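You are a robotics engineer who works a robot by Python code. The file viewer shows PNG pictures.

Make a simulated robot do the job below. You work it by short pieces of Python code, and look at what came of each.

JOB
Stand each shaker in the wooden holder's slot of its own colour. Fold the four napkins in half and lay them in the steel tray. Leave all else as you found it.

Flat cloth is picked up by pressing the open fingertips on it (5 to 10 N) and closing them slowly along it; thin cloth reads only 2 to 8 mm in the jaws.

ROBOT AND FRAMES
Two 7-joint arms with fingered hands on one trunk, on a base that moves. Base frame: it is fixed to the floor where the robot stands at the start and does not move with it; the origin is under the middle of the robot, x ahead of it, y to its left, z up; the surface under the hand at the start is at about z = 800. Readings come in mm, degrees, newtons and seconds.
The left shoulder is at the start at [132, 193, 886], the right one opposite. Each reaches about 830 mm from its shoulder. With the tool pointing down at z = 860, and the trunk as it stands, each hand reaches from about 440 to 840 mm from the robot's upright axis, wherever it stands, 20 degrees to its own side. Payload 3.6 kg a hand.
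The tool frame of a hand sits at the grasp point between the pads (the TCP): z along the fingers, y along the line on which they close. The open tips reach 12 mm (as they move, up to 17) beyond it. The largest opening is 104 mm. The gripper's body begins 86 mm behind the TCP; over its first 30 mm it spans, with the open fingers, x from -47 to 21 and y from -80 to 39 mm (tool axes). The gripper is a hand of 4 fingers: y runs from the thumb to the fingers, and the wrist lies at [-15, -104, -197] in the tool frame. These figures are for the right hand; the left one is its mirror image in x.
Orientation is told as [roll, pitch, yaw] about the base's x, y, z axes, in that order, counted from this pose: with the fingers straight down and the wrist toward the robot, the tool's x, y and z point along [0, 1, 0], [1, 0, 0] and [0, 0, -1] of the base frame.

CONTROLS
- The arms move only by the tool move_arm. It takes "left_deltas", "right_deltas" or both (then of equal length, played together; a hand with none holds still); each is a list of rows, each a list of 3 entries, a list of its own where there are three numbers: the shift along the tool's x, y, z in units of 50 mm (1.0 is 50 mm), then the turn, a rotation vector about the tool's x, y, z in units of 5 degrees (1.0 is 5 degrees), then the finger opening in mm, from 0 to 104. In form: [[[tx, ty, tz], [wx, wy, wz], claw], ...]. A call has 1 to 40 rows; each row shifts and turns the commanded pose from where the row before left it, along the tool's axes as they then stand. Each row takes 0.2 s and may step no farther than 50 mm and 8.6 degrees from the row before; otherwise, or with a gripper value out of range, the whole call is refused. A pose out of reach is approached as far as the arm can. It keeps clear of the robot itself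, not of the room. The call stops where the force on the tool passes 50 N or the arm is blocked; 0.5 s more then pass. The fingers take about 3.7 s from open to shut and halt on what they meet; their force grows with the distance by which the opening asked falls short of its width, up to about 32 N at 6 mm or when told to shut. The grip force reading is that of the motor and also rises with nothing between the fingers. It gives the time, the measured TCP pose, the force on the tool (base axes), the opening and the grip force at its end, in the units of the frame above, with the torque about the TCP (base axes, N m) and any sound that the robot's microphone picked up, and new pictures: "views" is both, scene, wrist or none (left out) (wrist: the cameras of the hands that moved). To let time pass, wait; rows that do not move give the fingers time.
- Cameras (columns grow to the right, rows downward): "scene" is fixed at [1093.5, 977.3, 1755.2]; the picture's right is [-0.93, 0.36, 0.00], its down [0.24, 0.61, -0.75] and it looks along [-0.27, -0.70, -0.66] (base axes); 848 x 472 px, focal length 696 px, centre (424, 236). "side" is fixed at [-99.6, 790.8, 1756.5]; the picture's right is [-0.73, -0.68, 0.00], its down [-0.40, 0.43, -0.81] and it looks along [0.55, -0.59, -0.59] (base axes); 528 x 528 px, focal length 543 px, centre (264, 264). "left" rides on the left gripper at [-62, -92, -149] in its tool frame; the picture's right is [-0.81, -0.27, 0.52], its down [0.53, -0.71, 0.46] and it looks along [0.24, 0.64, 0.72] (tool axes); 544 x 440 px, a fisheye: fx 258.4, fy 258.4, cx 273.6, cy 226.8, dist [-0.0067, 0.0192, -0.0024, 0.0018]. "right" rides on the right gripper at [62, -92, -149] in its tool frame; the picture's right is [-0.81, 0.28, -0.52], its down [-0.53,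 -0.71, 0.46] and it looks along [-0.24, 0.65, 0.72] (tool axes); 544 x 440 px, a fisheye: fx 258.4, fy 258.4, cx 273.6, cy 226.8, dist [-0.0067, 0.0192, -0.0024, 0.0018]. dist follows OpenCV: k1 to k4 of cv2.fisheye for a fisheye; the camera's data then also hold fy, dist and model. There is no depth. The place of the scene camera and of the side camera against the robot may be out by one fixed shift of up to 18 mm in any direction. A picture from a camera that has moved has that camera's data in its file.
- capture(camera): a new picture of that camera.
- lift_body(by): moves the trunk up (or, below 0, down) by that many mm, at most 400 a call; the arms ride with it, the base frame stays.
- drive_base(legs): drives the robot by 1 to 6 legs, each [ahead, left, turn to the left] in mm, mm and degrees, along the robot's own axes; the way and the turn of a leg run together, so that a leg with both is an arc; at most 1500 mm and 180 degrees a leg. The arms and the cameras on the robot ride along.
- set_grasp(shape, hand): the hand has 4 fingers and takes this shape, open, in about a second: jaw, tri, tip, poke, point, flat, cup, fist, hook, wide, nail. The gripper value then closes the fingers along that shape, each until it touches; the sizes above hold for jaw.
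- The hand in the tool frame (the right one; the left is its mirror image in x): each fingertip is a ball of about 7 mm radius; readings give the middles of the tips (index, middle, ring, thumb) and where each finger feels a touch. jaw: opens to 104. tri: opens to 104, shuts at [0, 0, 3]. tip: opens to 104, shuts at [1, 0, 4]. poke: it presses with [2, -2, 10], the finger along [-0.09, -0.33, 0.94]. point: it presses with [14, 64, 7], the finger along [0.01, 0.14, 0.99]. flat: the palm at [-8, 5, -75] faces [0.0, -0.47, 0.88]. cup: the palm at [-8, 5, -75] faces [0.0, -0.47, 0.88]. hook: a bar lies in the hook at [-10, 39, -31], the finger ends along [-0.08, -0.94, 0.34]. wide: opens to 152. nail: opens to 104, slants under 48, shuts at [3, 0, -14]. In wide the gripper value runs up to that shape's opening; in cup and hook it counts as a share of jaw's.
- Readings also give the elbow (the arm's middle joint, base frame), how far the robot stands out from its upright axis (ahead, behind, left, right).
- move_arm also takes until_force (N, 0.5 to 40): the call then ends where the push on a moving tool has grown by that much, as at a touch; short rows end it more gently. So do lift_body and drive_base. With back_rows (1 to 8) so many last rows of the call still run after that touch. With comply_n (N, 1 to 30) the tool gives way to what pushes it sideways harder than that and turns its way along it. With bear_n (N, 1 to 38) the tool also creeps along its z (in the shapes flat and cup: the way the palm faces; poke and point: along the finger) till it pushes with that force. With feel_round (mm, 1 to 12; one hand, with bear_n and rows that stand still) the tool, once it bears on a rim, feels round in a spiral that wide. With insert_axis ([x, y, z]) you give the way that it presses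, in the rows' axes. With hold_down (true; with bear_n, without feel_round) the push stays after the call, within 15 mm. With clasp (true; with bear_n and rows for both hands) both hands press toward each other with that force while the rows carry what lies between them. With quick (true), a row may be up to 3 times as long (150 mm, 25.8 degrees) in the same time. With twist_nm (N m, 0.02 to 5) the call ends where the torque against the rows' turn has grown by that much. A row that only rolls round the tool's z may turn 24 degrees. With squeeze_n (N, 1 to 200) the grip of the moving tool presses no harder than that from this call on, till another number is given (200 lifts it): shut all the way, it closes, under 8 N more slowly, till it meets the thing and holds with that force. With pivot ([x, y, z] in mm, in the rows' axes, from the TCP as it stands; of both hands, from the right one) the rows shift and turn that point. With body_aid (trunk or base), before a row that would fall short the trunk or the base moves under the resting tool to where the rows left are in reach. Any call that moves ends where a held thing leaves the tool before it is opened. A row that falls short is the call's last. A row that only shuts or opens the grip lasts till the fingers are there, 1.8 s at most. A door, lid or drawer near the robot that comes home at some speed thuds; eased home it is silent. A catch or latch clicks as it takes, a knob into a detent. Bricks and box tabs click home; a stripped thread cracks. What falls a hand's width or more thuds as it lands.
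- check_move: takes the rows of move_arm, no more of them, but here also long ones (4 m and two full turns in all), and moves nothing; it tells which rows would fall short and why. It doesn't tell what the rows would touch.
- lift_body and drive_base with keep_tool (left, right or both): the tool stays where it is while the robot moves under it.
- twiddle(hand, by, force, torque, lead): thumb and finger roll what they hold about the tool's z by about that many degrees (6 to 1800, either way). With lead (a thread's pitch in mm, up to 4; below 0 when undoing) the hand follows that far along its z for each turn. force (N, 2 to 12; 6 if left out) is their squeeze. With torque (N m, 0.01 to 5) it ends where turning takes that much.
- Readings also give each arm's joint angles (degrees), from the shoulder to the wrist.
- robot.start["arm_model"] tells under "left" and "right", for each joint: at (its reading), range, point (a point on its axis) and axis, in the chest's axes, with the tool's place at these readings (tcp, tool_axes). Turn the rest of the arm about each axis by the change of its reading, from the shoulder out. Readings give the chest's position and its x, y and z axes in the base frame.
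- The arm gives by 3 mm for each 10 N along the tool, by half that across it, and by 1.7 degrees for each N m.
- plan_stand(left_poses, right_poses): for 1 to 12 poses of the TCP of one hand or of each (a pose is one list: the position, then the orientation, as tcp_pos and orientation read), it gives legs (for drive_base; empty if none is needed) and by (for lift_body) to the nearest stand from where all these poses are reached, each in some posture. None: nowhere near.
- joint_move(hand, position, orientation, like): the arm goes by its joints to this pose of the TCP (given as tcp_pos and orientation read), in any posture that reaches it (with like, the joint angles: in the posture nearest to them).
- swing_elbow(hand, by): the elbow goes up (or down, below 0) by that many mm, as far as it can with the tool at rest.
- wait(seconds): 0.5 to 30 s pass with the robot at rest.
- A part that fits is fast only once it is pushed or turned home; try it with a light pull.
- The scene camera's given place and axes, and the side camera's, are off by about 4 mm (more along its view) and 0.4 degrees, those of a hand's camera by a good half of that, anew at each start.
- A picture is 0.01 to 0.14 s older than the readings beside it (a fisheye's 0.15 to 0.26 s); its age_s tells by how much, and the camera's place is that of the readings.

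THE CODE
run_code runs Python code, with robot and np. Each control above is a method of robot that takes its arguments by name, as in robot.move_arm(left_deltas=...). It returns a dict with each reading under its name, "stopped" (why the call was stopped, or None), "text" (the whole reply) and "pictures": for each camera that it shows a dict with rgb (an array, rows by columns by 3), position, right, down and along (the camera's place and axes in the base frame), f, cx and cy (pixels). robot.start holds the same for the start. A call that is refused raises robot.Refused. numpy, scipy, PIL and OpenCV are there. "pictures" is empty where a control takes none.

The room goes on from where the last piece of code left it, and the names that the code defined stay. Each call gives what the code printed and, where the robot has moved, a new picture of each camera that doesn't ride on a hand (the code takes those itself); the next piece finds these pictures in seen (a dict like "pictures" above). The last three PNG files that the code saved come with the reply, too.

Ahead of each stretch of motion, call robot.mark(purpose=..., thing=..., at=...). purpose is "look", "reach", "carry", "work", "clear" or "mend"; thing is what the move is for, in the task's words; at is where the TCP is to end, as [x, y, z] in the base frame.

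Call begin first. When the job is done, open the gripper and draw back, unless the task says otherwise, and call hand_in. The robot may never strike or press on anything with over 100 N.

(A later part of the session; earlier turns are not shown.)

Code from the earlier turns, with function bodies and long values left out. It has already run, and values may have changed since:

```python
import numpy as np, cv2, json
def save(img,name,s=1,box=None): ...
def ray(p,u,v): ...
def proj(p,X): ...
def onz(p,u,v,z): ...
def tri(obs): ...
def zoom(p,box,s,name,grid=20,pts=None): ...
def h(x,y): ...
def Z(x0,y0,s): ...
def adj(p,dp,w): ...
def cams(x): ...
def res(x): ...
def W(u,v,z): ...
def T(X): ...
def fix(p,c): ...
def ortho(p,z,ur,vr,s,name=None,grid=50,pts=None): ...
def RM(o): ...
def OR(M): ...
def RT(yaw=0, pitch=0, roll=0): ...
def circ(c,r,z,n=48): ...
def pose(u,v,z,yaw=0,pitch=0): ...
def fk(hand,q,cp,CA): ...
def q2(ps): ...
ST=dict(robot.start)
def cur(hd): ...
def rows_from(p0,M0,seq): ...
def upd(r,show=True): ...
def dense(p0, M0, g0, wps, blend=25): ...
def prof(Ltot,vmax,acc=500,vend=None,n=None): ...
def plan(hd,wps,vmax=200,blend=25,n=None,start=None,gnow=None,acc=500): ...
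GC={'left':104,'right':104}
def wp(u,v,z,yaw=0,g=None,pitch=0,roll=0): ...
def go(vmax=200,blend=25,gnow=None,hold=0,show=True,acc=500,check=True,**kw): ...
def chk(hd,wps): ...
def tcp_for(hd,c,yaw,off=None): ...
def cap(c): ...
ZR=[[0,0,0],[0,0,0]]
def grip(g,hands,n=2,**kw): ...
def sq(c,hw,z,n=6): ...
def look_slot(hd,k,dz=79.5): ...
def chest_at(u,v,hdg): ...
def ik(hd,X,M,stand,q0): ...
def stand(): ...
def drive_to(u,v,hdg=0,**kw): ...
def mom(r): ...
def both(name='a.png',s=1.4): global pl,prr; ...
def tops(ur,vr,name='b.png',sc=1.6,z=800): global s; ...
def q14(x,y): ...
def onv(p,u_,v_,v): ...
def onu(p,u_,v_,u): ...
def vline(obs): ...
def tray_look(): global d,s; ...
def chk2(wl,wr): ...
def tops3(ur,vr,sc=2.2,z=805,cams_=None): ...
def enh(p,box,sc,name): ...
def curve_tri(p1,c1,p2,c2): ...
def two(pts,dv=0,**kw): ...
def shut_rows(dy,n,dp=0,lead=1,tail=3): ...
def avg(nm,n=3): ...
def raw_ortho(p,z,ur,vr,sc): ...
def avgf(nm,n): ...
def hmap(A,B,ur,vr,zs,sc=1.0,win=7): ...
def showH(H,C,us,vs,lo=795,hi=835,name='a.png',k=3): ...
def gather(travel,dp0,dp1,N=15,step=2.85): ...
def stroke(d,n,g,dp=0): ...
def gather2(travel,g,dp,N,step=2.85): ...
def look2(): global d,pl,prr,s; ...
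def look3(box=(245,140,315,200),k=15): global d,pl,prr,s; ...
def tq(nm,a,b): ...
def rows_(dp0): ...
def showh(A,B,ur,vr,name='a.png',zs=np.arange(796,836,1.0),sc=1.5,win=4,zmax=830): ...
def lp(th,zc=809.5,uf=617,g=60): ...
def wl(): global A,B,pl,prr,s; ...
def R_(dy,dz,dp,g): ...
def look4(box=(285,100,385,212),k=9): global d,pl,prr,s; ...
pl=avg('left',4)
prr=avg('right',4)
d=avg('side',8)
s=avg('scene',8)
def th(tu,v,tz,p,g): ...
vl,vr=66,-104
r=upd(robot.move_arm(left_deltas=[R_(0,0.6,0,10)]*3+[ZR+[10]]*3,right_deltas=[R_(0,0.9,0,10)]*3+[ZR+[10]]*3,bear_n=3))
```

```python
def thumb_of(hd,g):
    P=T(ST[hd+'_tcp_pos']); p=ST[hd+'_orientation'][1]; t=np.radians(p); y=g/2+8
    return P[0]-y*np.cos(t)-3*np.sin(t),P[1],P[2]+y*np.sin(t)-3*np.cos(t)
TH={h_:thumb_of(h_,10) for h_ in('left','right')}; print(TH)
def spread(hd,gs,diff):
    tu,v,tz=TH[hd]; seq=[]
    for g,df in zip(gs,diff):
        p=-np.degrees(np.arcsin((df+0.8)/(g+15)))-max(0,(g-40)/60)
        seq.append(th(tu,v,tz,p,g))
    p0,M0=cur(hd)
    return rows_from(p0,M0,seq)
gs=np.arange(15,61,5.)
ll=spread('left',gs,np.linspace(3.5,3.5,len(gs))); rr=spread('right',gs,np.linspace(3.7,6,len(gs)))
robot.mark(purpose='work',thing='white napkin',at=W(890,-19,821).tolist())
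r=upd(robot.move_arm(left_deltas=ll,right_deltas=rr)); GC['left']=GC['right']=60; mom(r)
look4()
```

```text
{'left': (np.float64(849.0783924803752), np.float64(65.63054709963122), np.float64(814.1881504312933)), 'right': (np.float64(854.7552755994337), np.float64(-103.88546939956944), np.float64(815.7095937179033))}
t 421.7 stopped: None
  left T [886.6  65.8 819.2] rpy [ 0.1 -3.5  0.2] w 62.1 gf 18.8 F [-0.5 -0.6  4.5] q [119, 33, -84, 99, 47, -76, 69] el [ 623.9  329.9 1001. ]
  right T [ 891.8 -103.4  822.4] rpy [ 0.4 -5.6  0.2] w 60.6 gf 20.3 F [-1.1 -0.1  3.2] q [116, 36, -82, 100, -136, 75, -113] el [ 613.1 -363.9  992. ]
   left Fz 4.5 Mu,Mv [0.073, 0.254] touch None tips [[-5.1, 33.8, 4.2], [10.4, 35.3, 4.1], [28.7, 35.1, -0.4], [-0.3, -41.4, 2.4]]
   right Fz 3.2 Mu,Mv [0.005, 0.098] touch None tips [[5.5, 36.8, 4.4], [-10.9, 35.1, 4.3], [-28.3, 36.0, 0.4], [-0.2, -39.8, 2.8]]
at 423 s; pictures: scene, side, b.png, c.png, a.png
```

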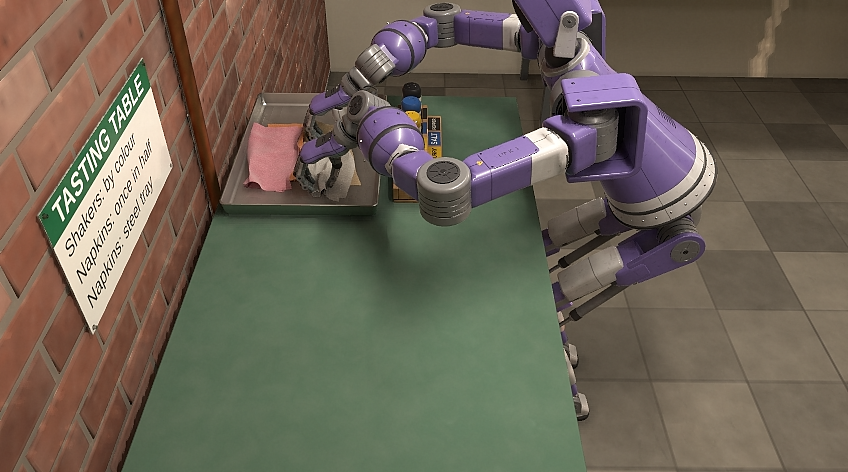

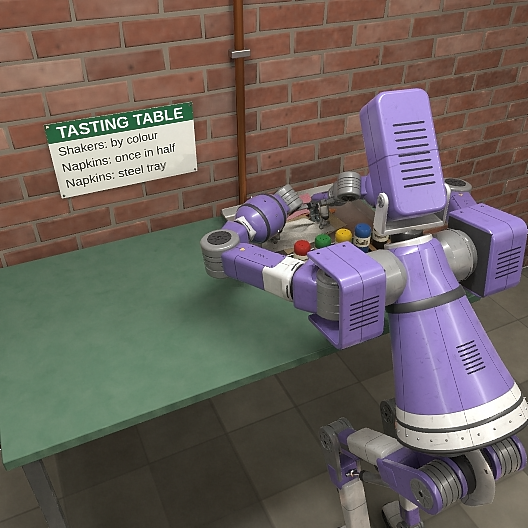

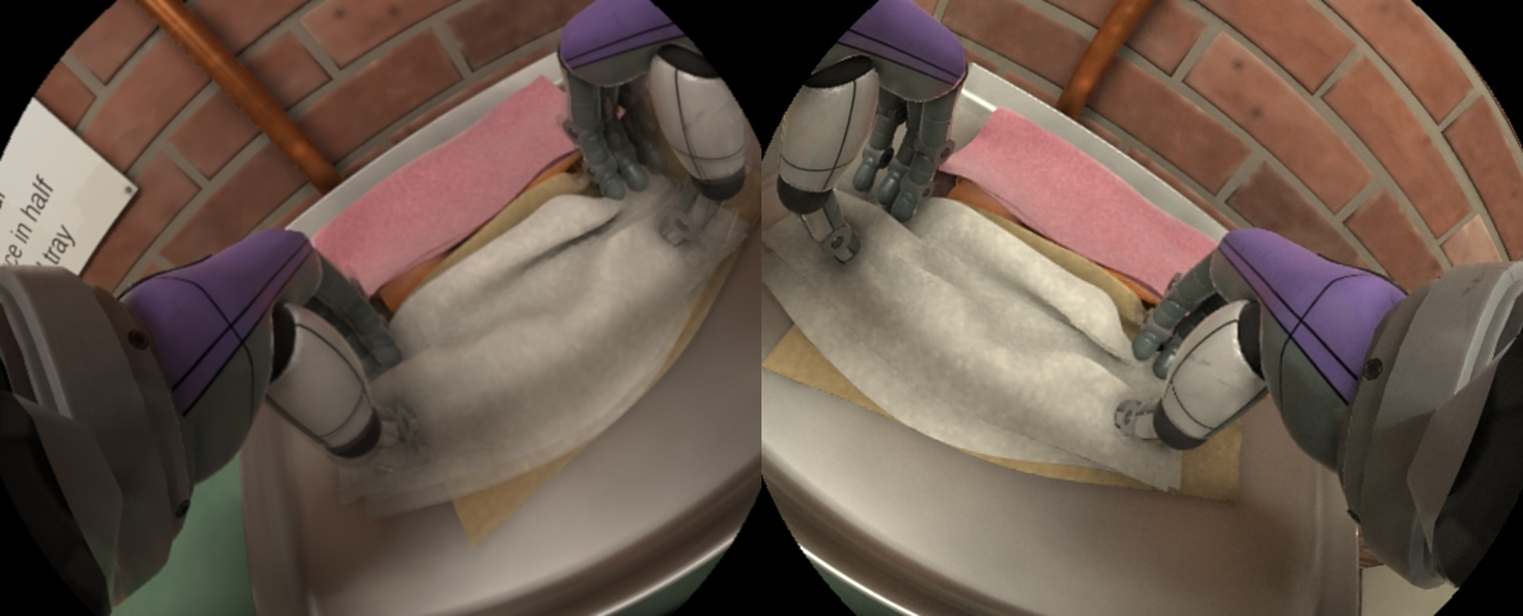

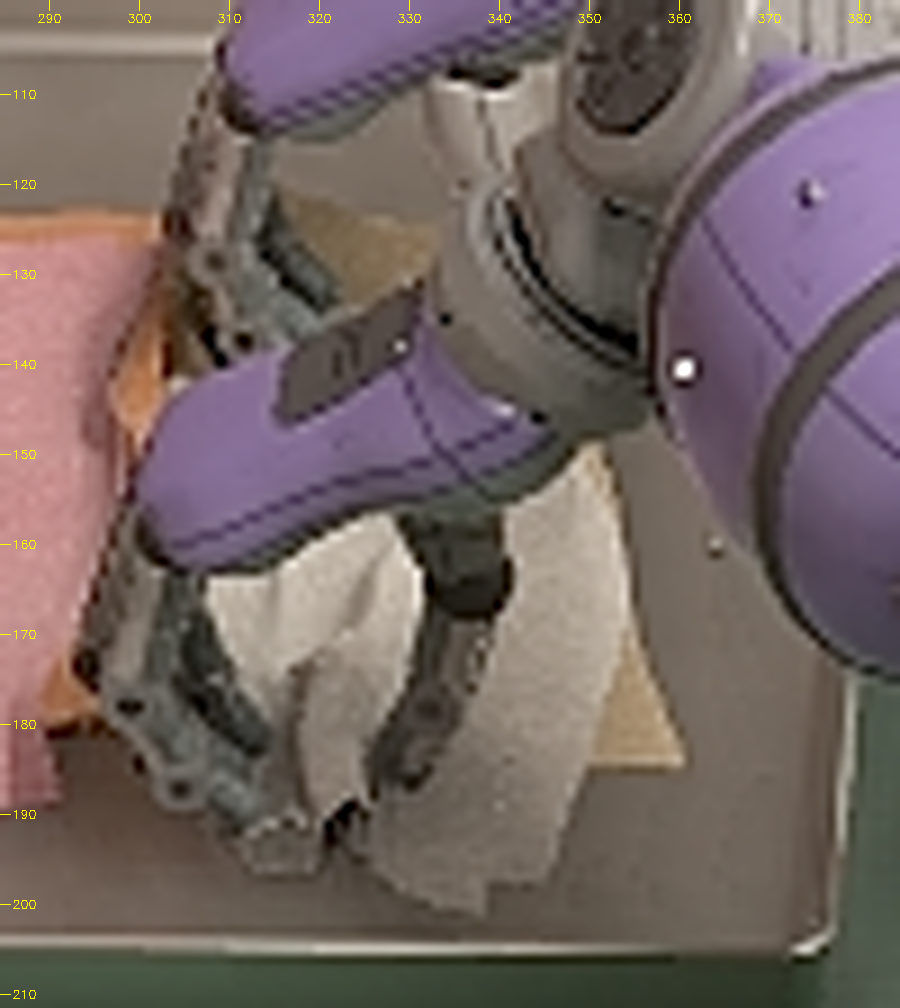

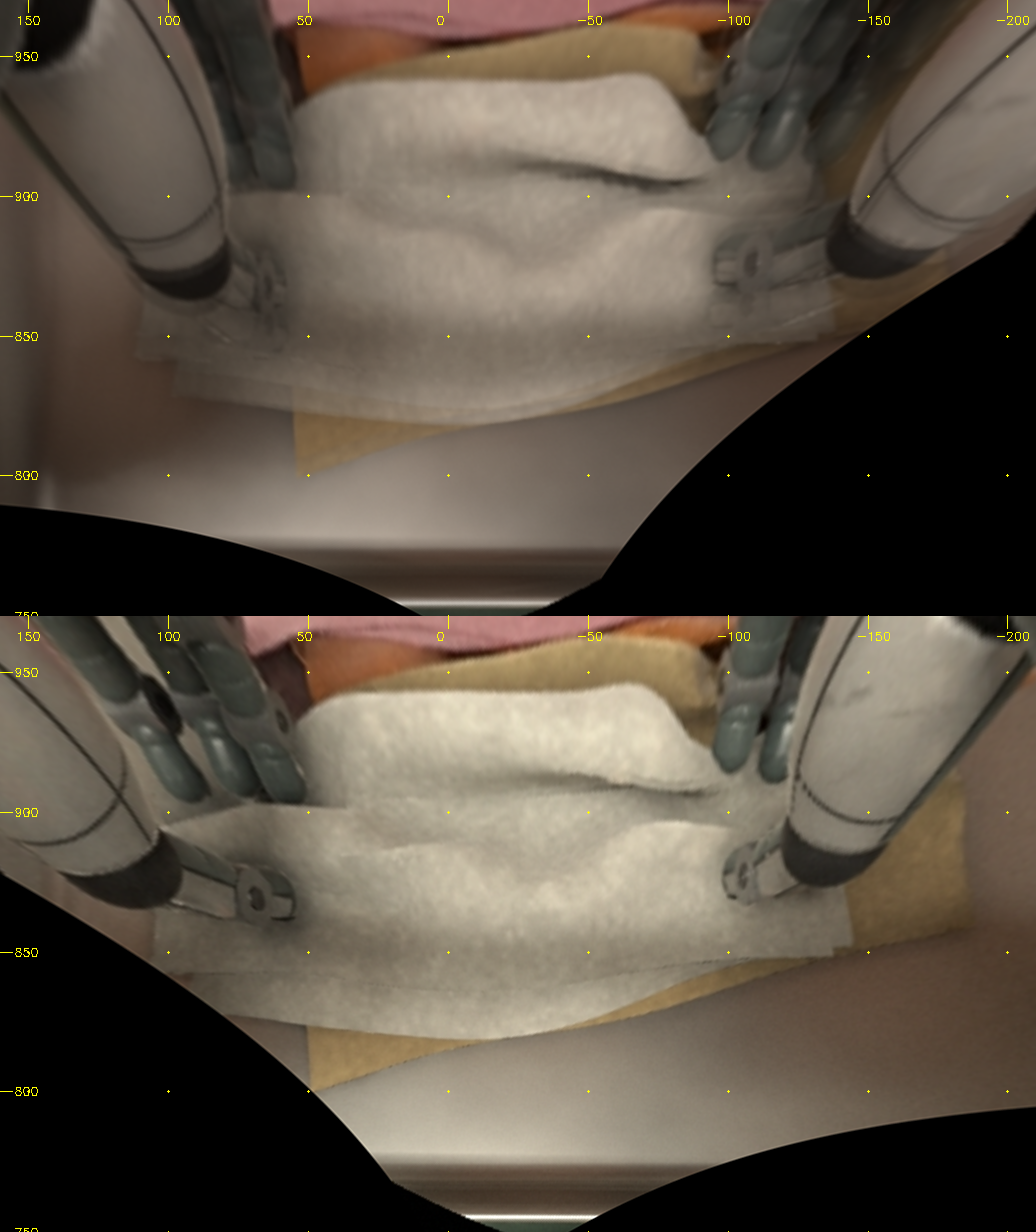

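```python
r=upd(robot.wait(seconds=0.5)); mom(r)
look4()
```

```text
t 423.3 stopped: None
  left T [887.3  65.8 818.3] rpy [ 0.1 -3.7  0.2] w 24.5 gf 0.5 F [ 0.8 -0.7  1.2] q [119, 33, -85, 99, 46, -76, 70] el [ 623.9  329.9 1000. ]
  right T [ 892.5 -103.7  821.2] rpy [ 0.3 -5.8  0.3] w 27.7 gf 0.7 F [-0.2 -0.1  0.2] q [116, 36, -82, 100, -136, 75, -113] el [ 613.1 -363.9  992. ]
   left Fz 1.2 Mu,Mv [0.083, 0.118] touch None tips [[-5.6, 15.8, 3.7], [11.5, 18.8, 4.4], [27.4, 13.2, -0.1], [-0.1, -22.2, 2.5]]
   right Fz 0.2 Mu,Mv [0.005, -0.041] touch None tips [[5.8, 21.4, 2.9], [-11.4, 17.3, 2.9], [-28.0, 13.5, 0.0], [0.3, -20.6, 1.9]]
at 423 s; pictures: scene, side, b.png, c.png, a.png
```

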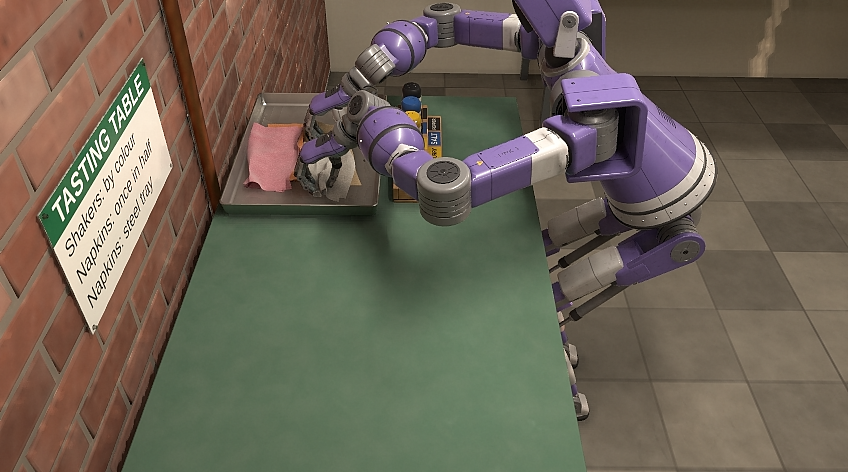

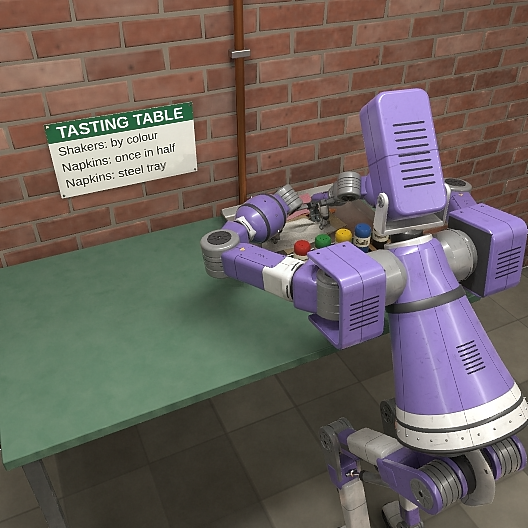

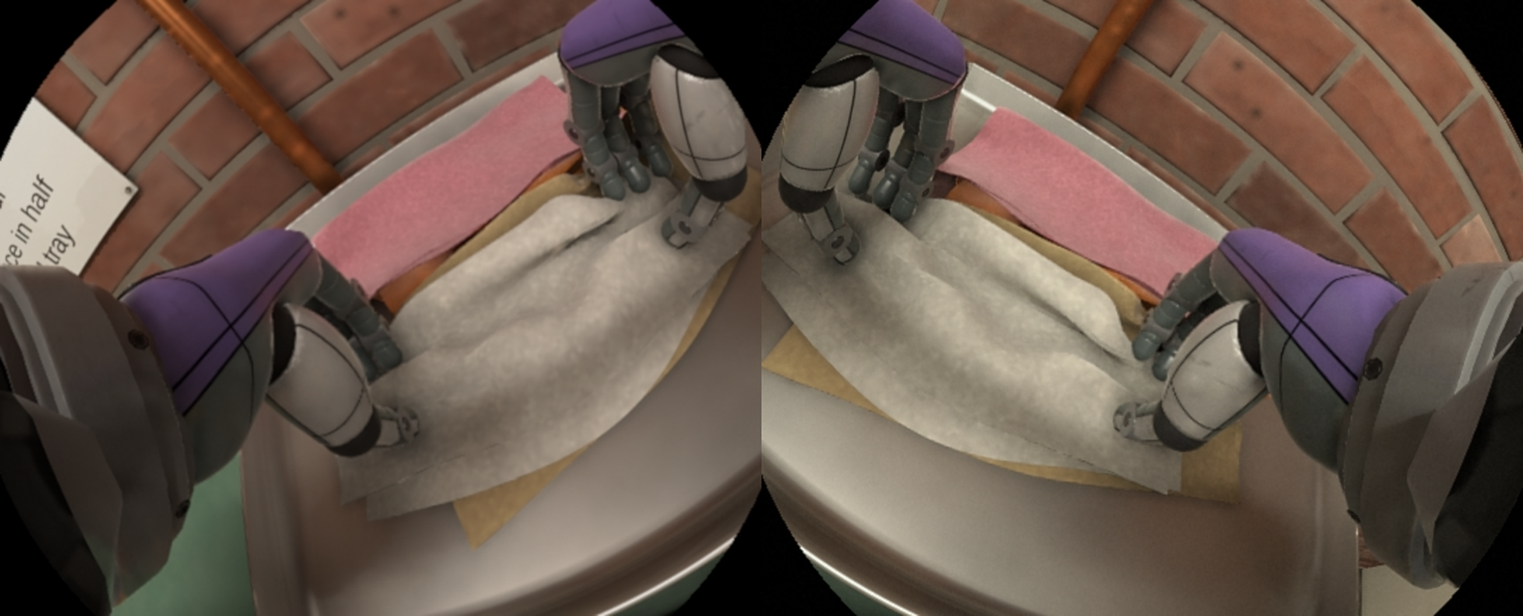

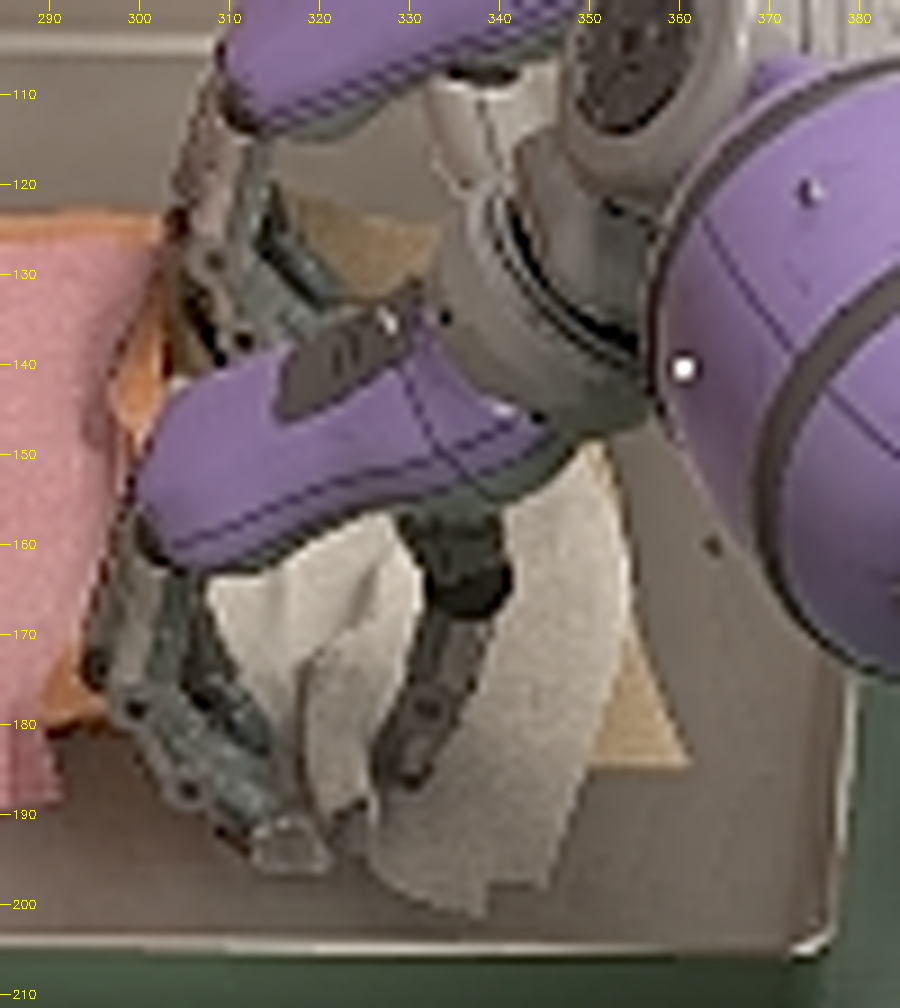

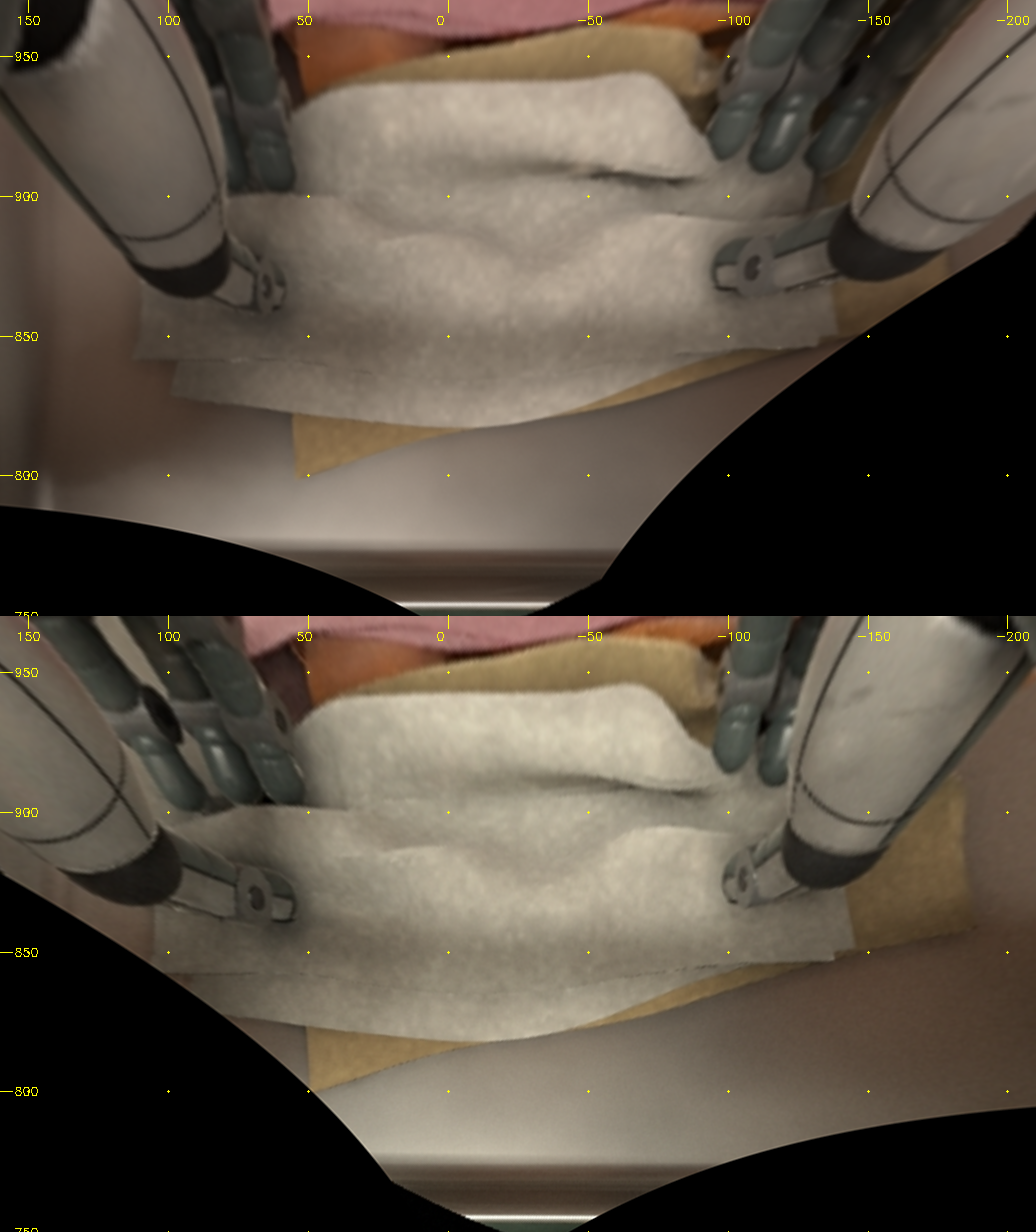

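```python
robot.mark(purpose='mend',thing='white napkin',at=W(886,-19,824).tolist())
ll=[R_(0,-4.5,-3,0),R_(-1,-0.5,0,0)]+[ZR+[0]]*4
rr=[R_(-2,-3,-3,0),R_(-2.5,0,0,0),R_(-1.5,0,2,0),R_(0,0,2,0)]+[ZR+[0]]*2
r=upd(robot.move_arm(left_deltas=ll,right_deltas=rr)); GC['left']=GC['right']=0; mom(r)
r=go(left=[wp(884,vl,855,0,0,0)],right=[wp(884,vr,856,0,0,0)],vmax=45,hold=1); mom(r)
look4()
```

```text
t 425.0 stopped: stopped in row 5 (right hand): the held thing left the tool; the commanded pose is now the measured one
  left T [886.2  65.7 823.1] rpy [ 0.1 -6.7  0.1] w 4.0 gf 30.2 F [ 0.3 -0.5  1. ] q [118, 34, -85, 102, 43, -76, 72] el [621.2 334.2 999. ]
  right T [ 885.9 -103.1  826.3] rpy [ 0.3 -4.9  0.3] w 0.0 gf 0.2 F [-0.6  0.7  1.7] q [117, 37, -81, 102, -135, 76, -113] el [ 612.5 -365.2  994. ]
   left Fz 1.0 Mu,Mv [0.073, 0.061] touch None tips [[-5.8, 9.2, 3.7], [10.9, 8.2, 3.7], [28.2, 3.4, 1.4], [-2.2, -5.5, -0.3]]
   right Fz 1.7 Mu,Mv [-0.019, -0.061] touch None tips [[6.0, 5.5, 5.0], [-11.2, 1.1, 4.4], [-27.9, -1.0, 1.0], [-0.3, -5.2, 3.9]]
t 427.5 stopped: None
  left T [883.8  65.9 854.4] rpy [ 0.1 -0.1  0.1] w 0.0 gf 29.9 F [ 0.2 -0.6  0. ] q [122, 32, -81, 97, 54, -81, 65] el [ 627.9  325.1 1018. ]
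  right T [ 884.  -103.6  855.1] rpy [ 0.  -0.1  0. ] w 0.0 gf 2.7 F [-0.4  0.   0. ] q [121, 35, -79, 98, -126, 80, -118] el [ 620.  -356.9 1013. ]
   left Fz 0.0 Mu,Mv [0.069, 0.016] touch None tips [[-6.0, 8.1, 5.8], [10.1, 7.4, 5.2], [27.9, -0.1, 0.1], [-0.9, -5.5, 0.6]]
   right Fz 0.0 Mu,Mv [-0.014, -0.048] touch None tips [[7.5, 5.9, 5.3], [-11.1, -0.4, 2.5], [-27.8, 3.3, 1.3], [0.2, 0.4, 1.0]]
at 428 s; pictures: scene, side, b.png, c.png, a.png
```

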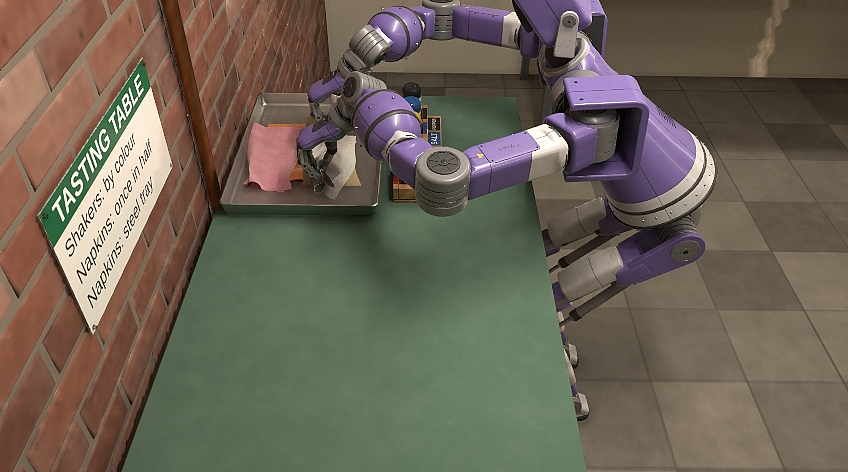

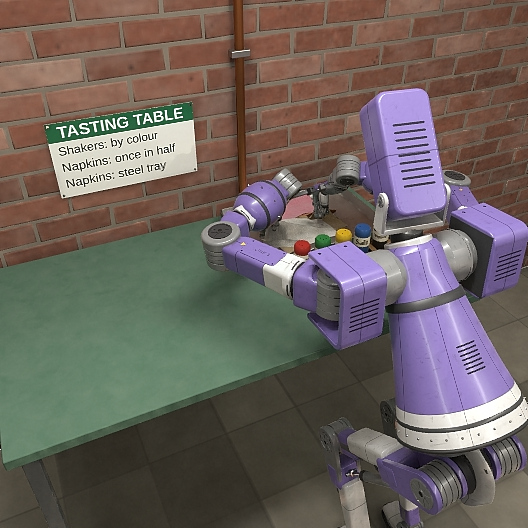

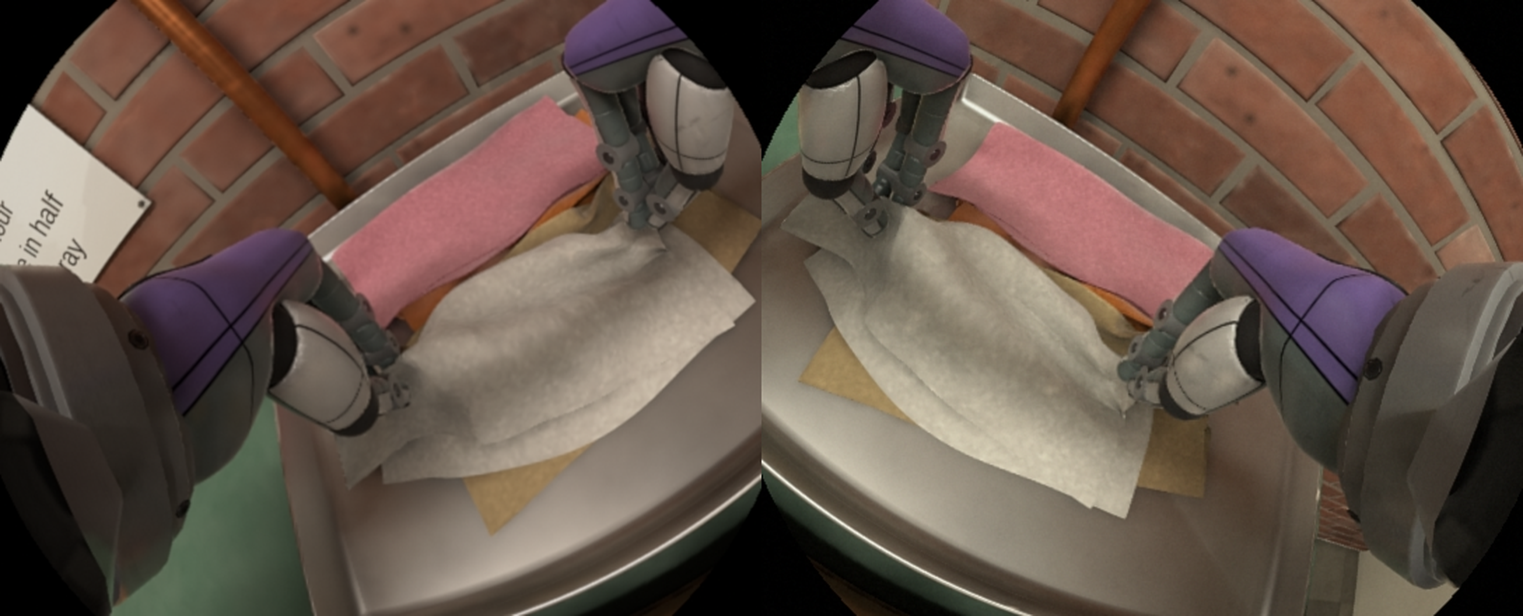

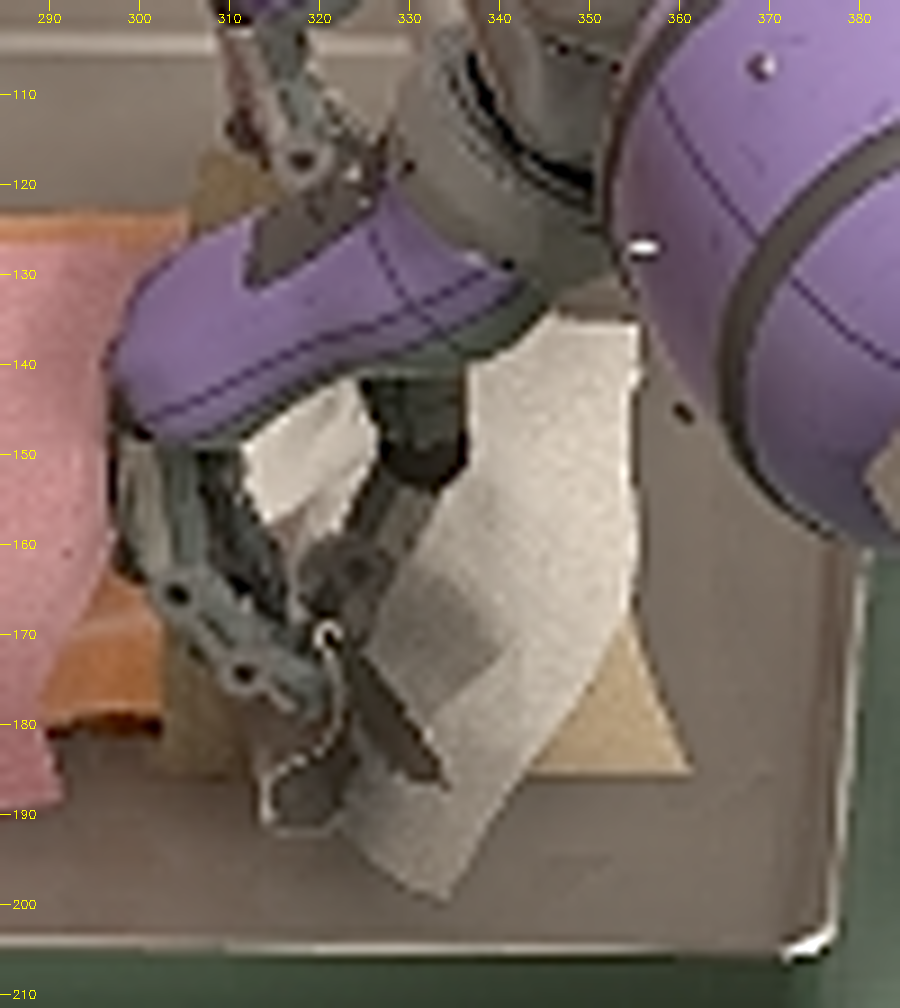

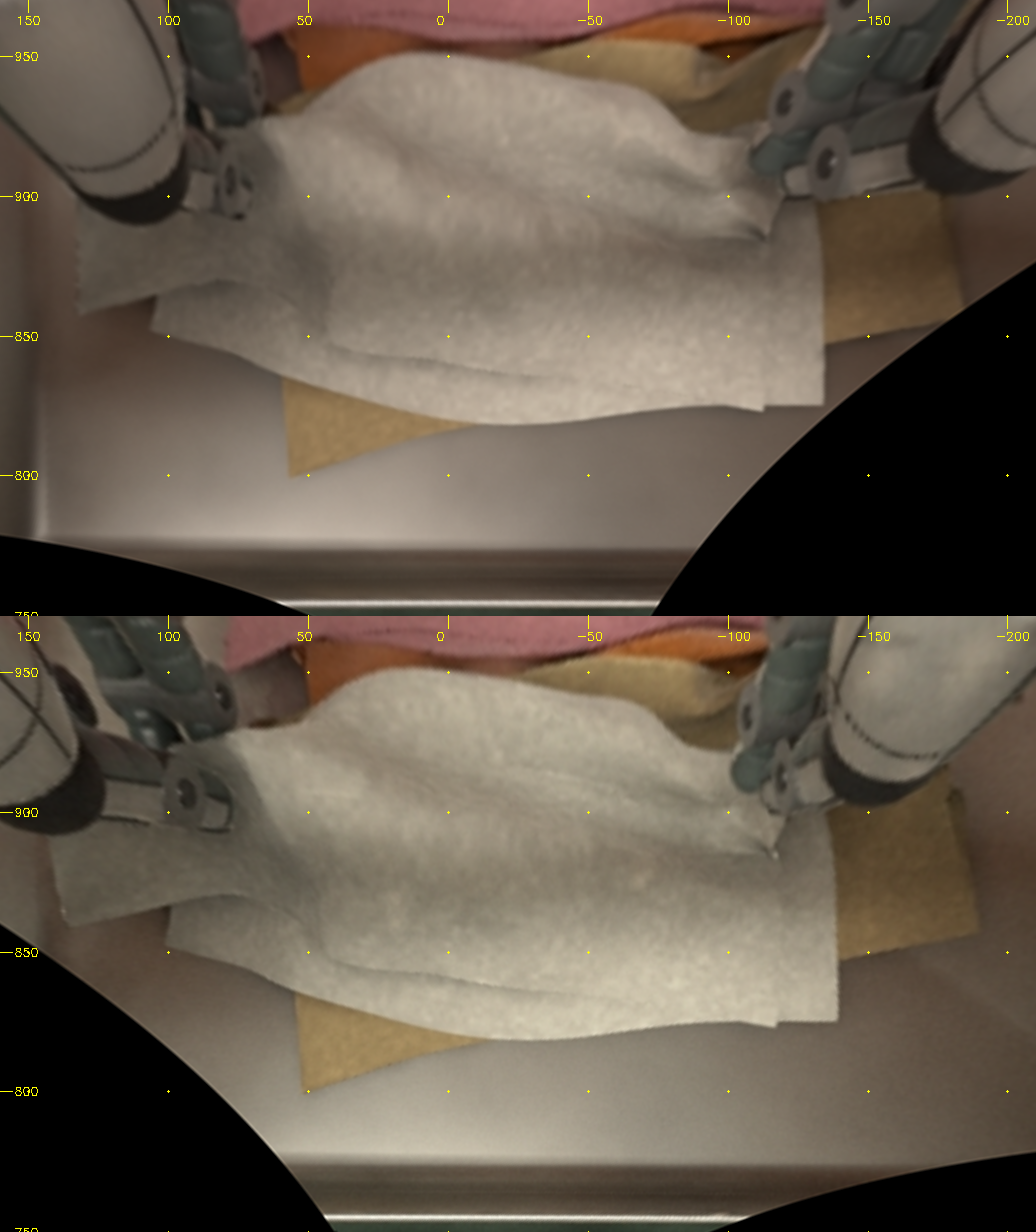

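```python
print(ST['trunk travel left (down, up)'])
robot.mark(purpose='mend',thing='white napkin',at=W(865,45,1085).tolist())
r=go(left=[wp(878,55,930,0,0,0),wp(868,45,1010,0,0,0),wp(865,45,1085,0,0,-5)],right=[wp(880,-130,900,0,15,0),wp(860,-175,950,0,40,0),wp(850,-185,975,0,50,0)],vmax=110,blend=20,hold=2)
def look5():
    global pl,prr,s,d
    pl=avg('left',3); prr=avg('right',3); d=avg('side',6); s=avg('scene',8)
    save(np.hstack([pl['rgb'],prr['rgb']]),'a.png',1.4)
look5(); zoom(s,(260,30,400,215),6,'c.png',10); zoom(d,(230,130,380,280),7,'b.png',10)
```

```text
[-261.0, 275.0]
t 430.6 stopped: None
  left T [ 865.6   45.3 1085.4] rpy [ 0.  -4.9  0.1] w 0.0 gf 30.0 F [ 0.4 -0.5  0.1] q [144, 24, -71, 86, 68, -97, 57] el [ 627.   286.1 1135. ]
  right T [ 850.9 -185.5  975. ] rpy [ 0.  -0.1  0. ] w 49.2 gf 0.0 F [-0.5  0.2  0. ] q [131, 47, -71, 103, -112, 89, -128] el [ 579.9 -411.1 1063. ]
at 431 s; pictures: scene, side, a.png, c.png, b.png
```

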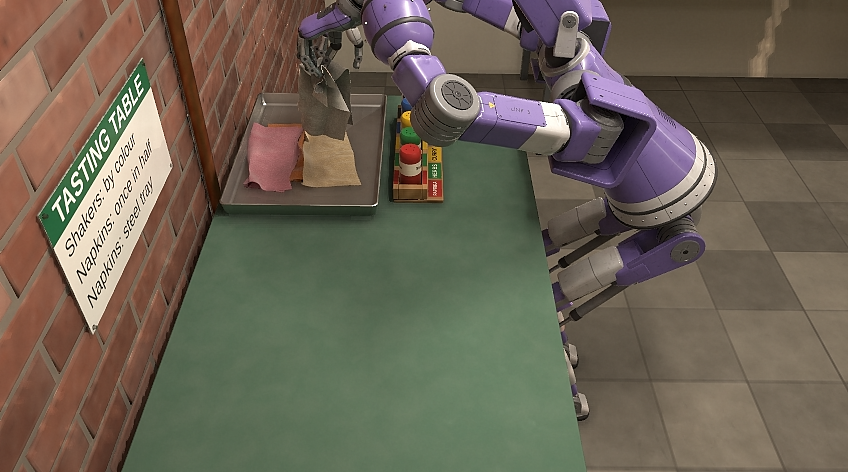

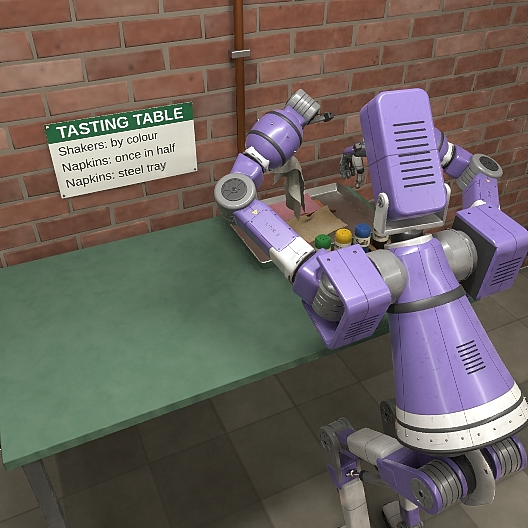

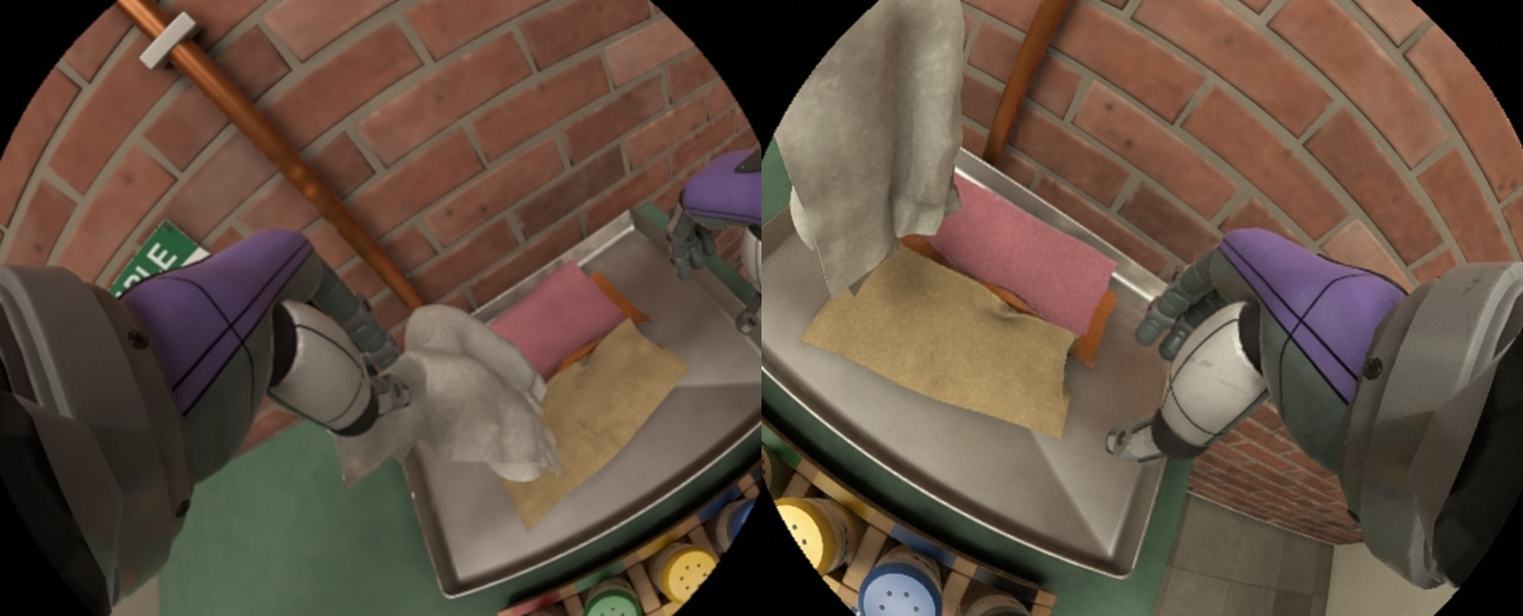

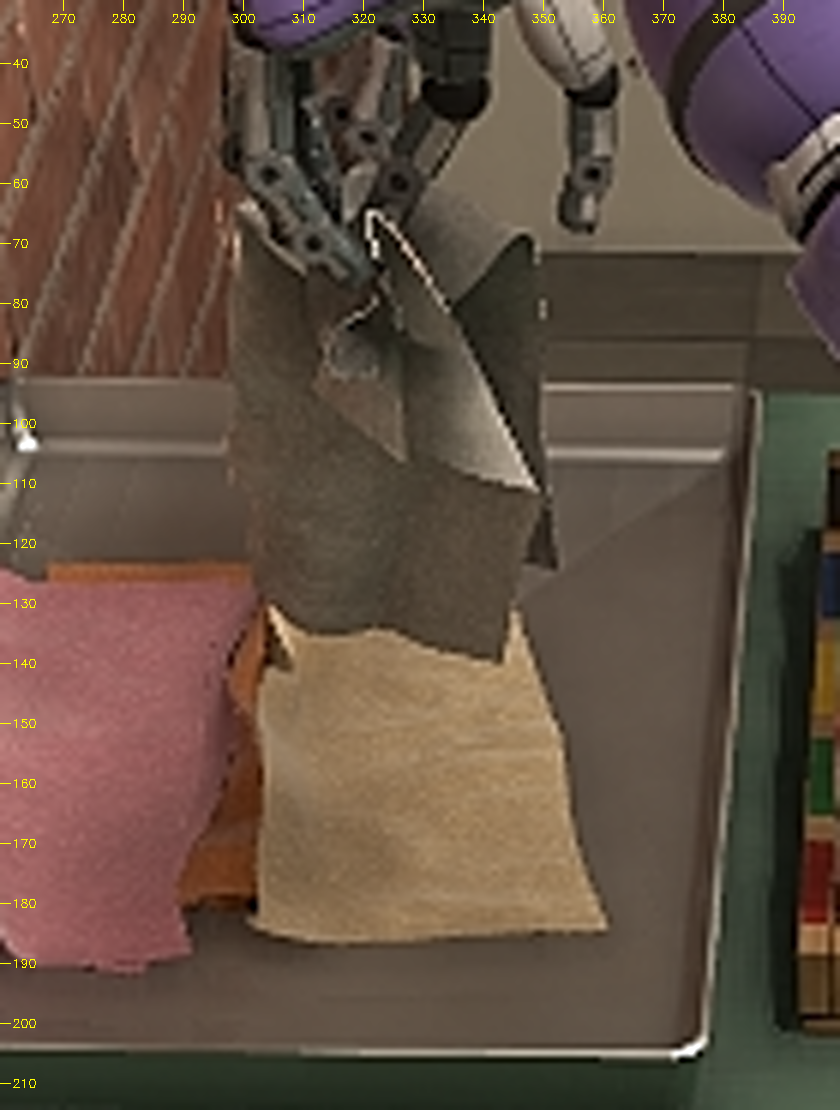

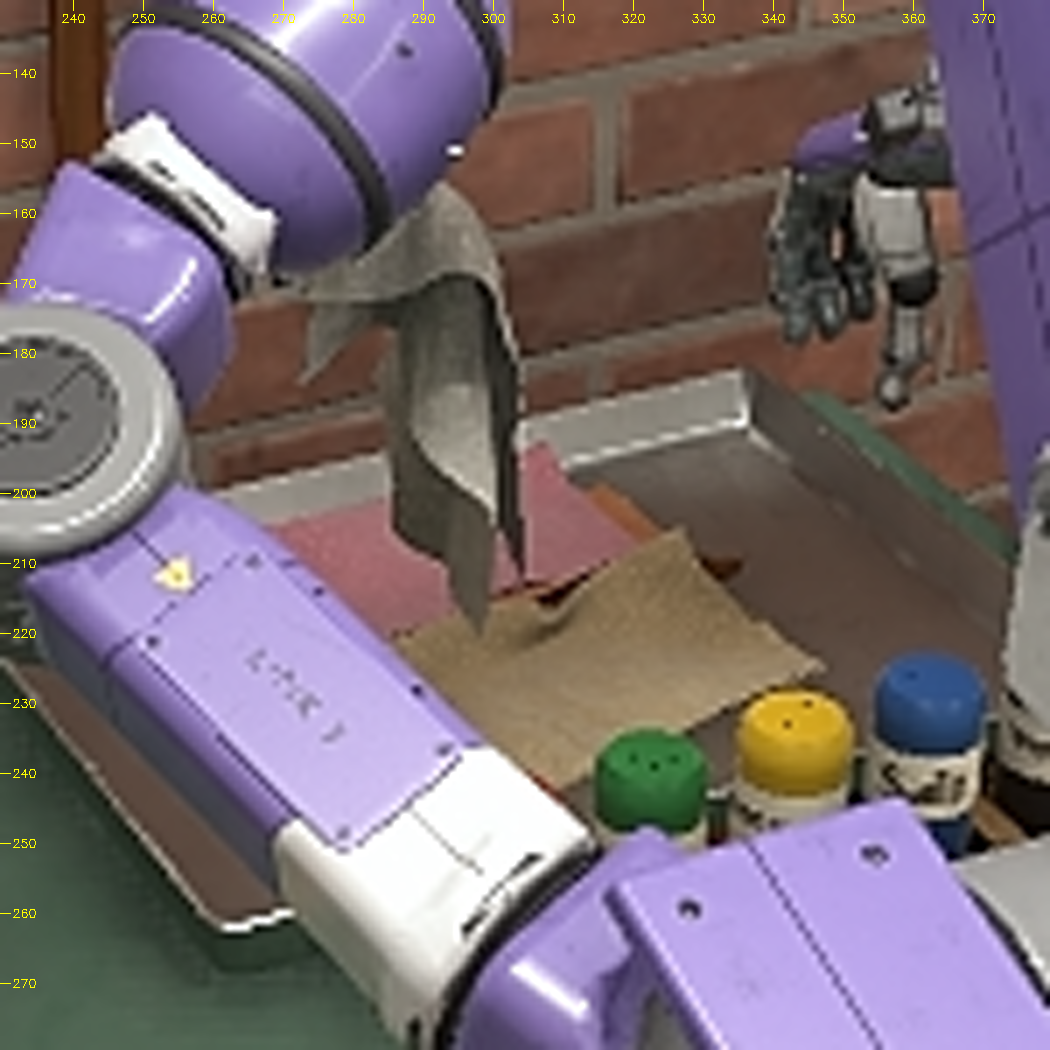

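```python
look5()
zoom(s,(250,40,480,230),4,'b.png')
zoom(d,(220,110,400,280),5,'c.png')
print(T(s['position']),T(d['position']),T(pl['position']),T(prr['position']))
```

```text
[ 669.8 1300.2 1745.1] [-376.7  697.4 1748.5] [ 762.4  -16.3 1225.8] [ 757.7 -123.9 1123.8]
at 431 s; pictures: a.png, b.png, c.png
```

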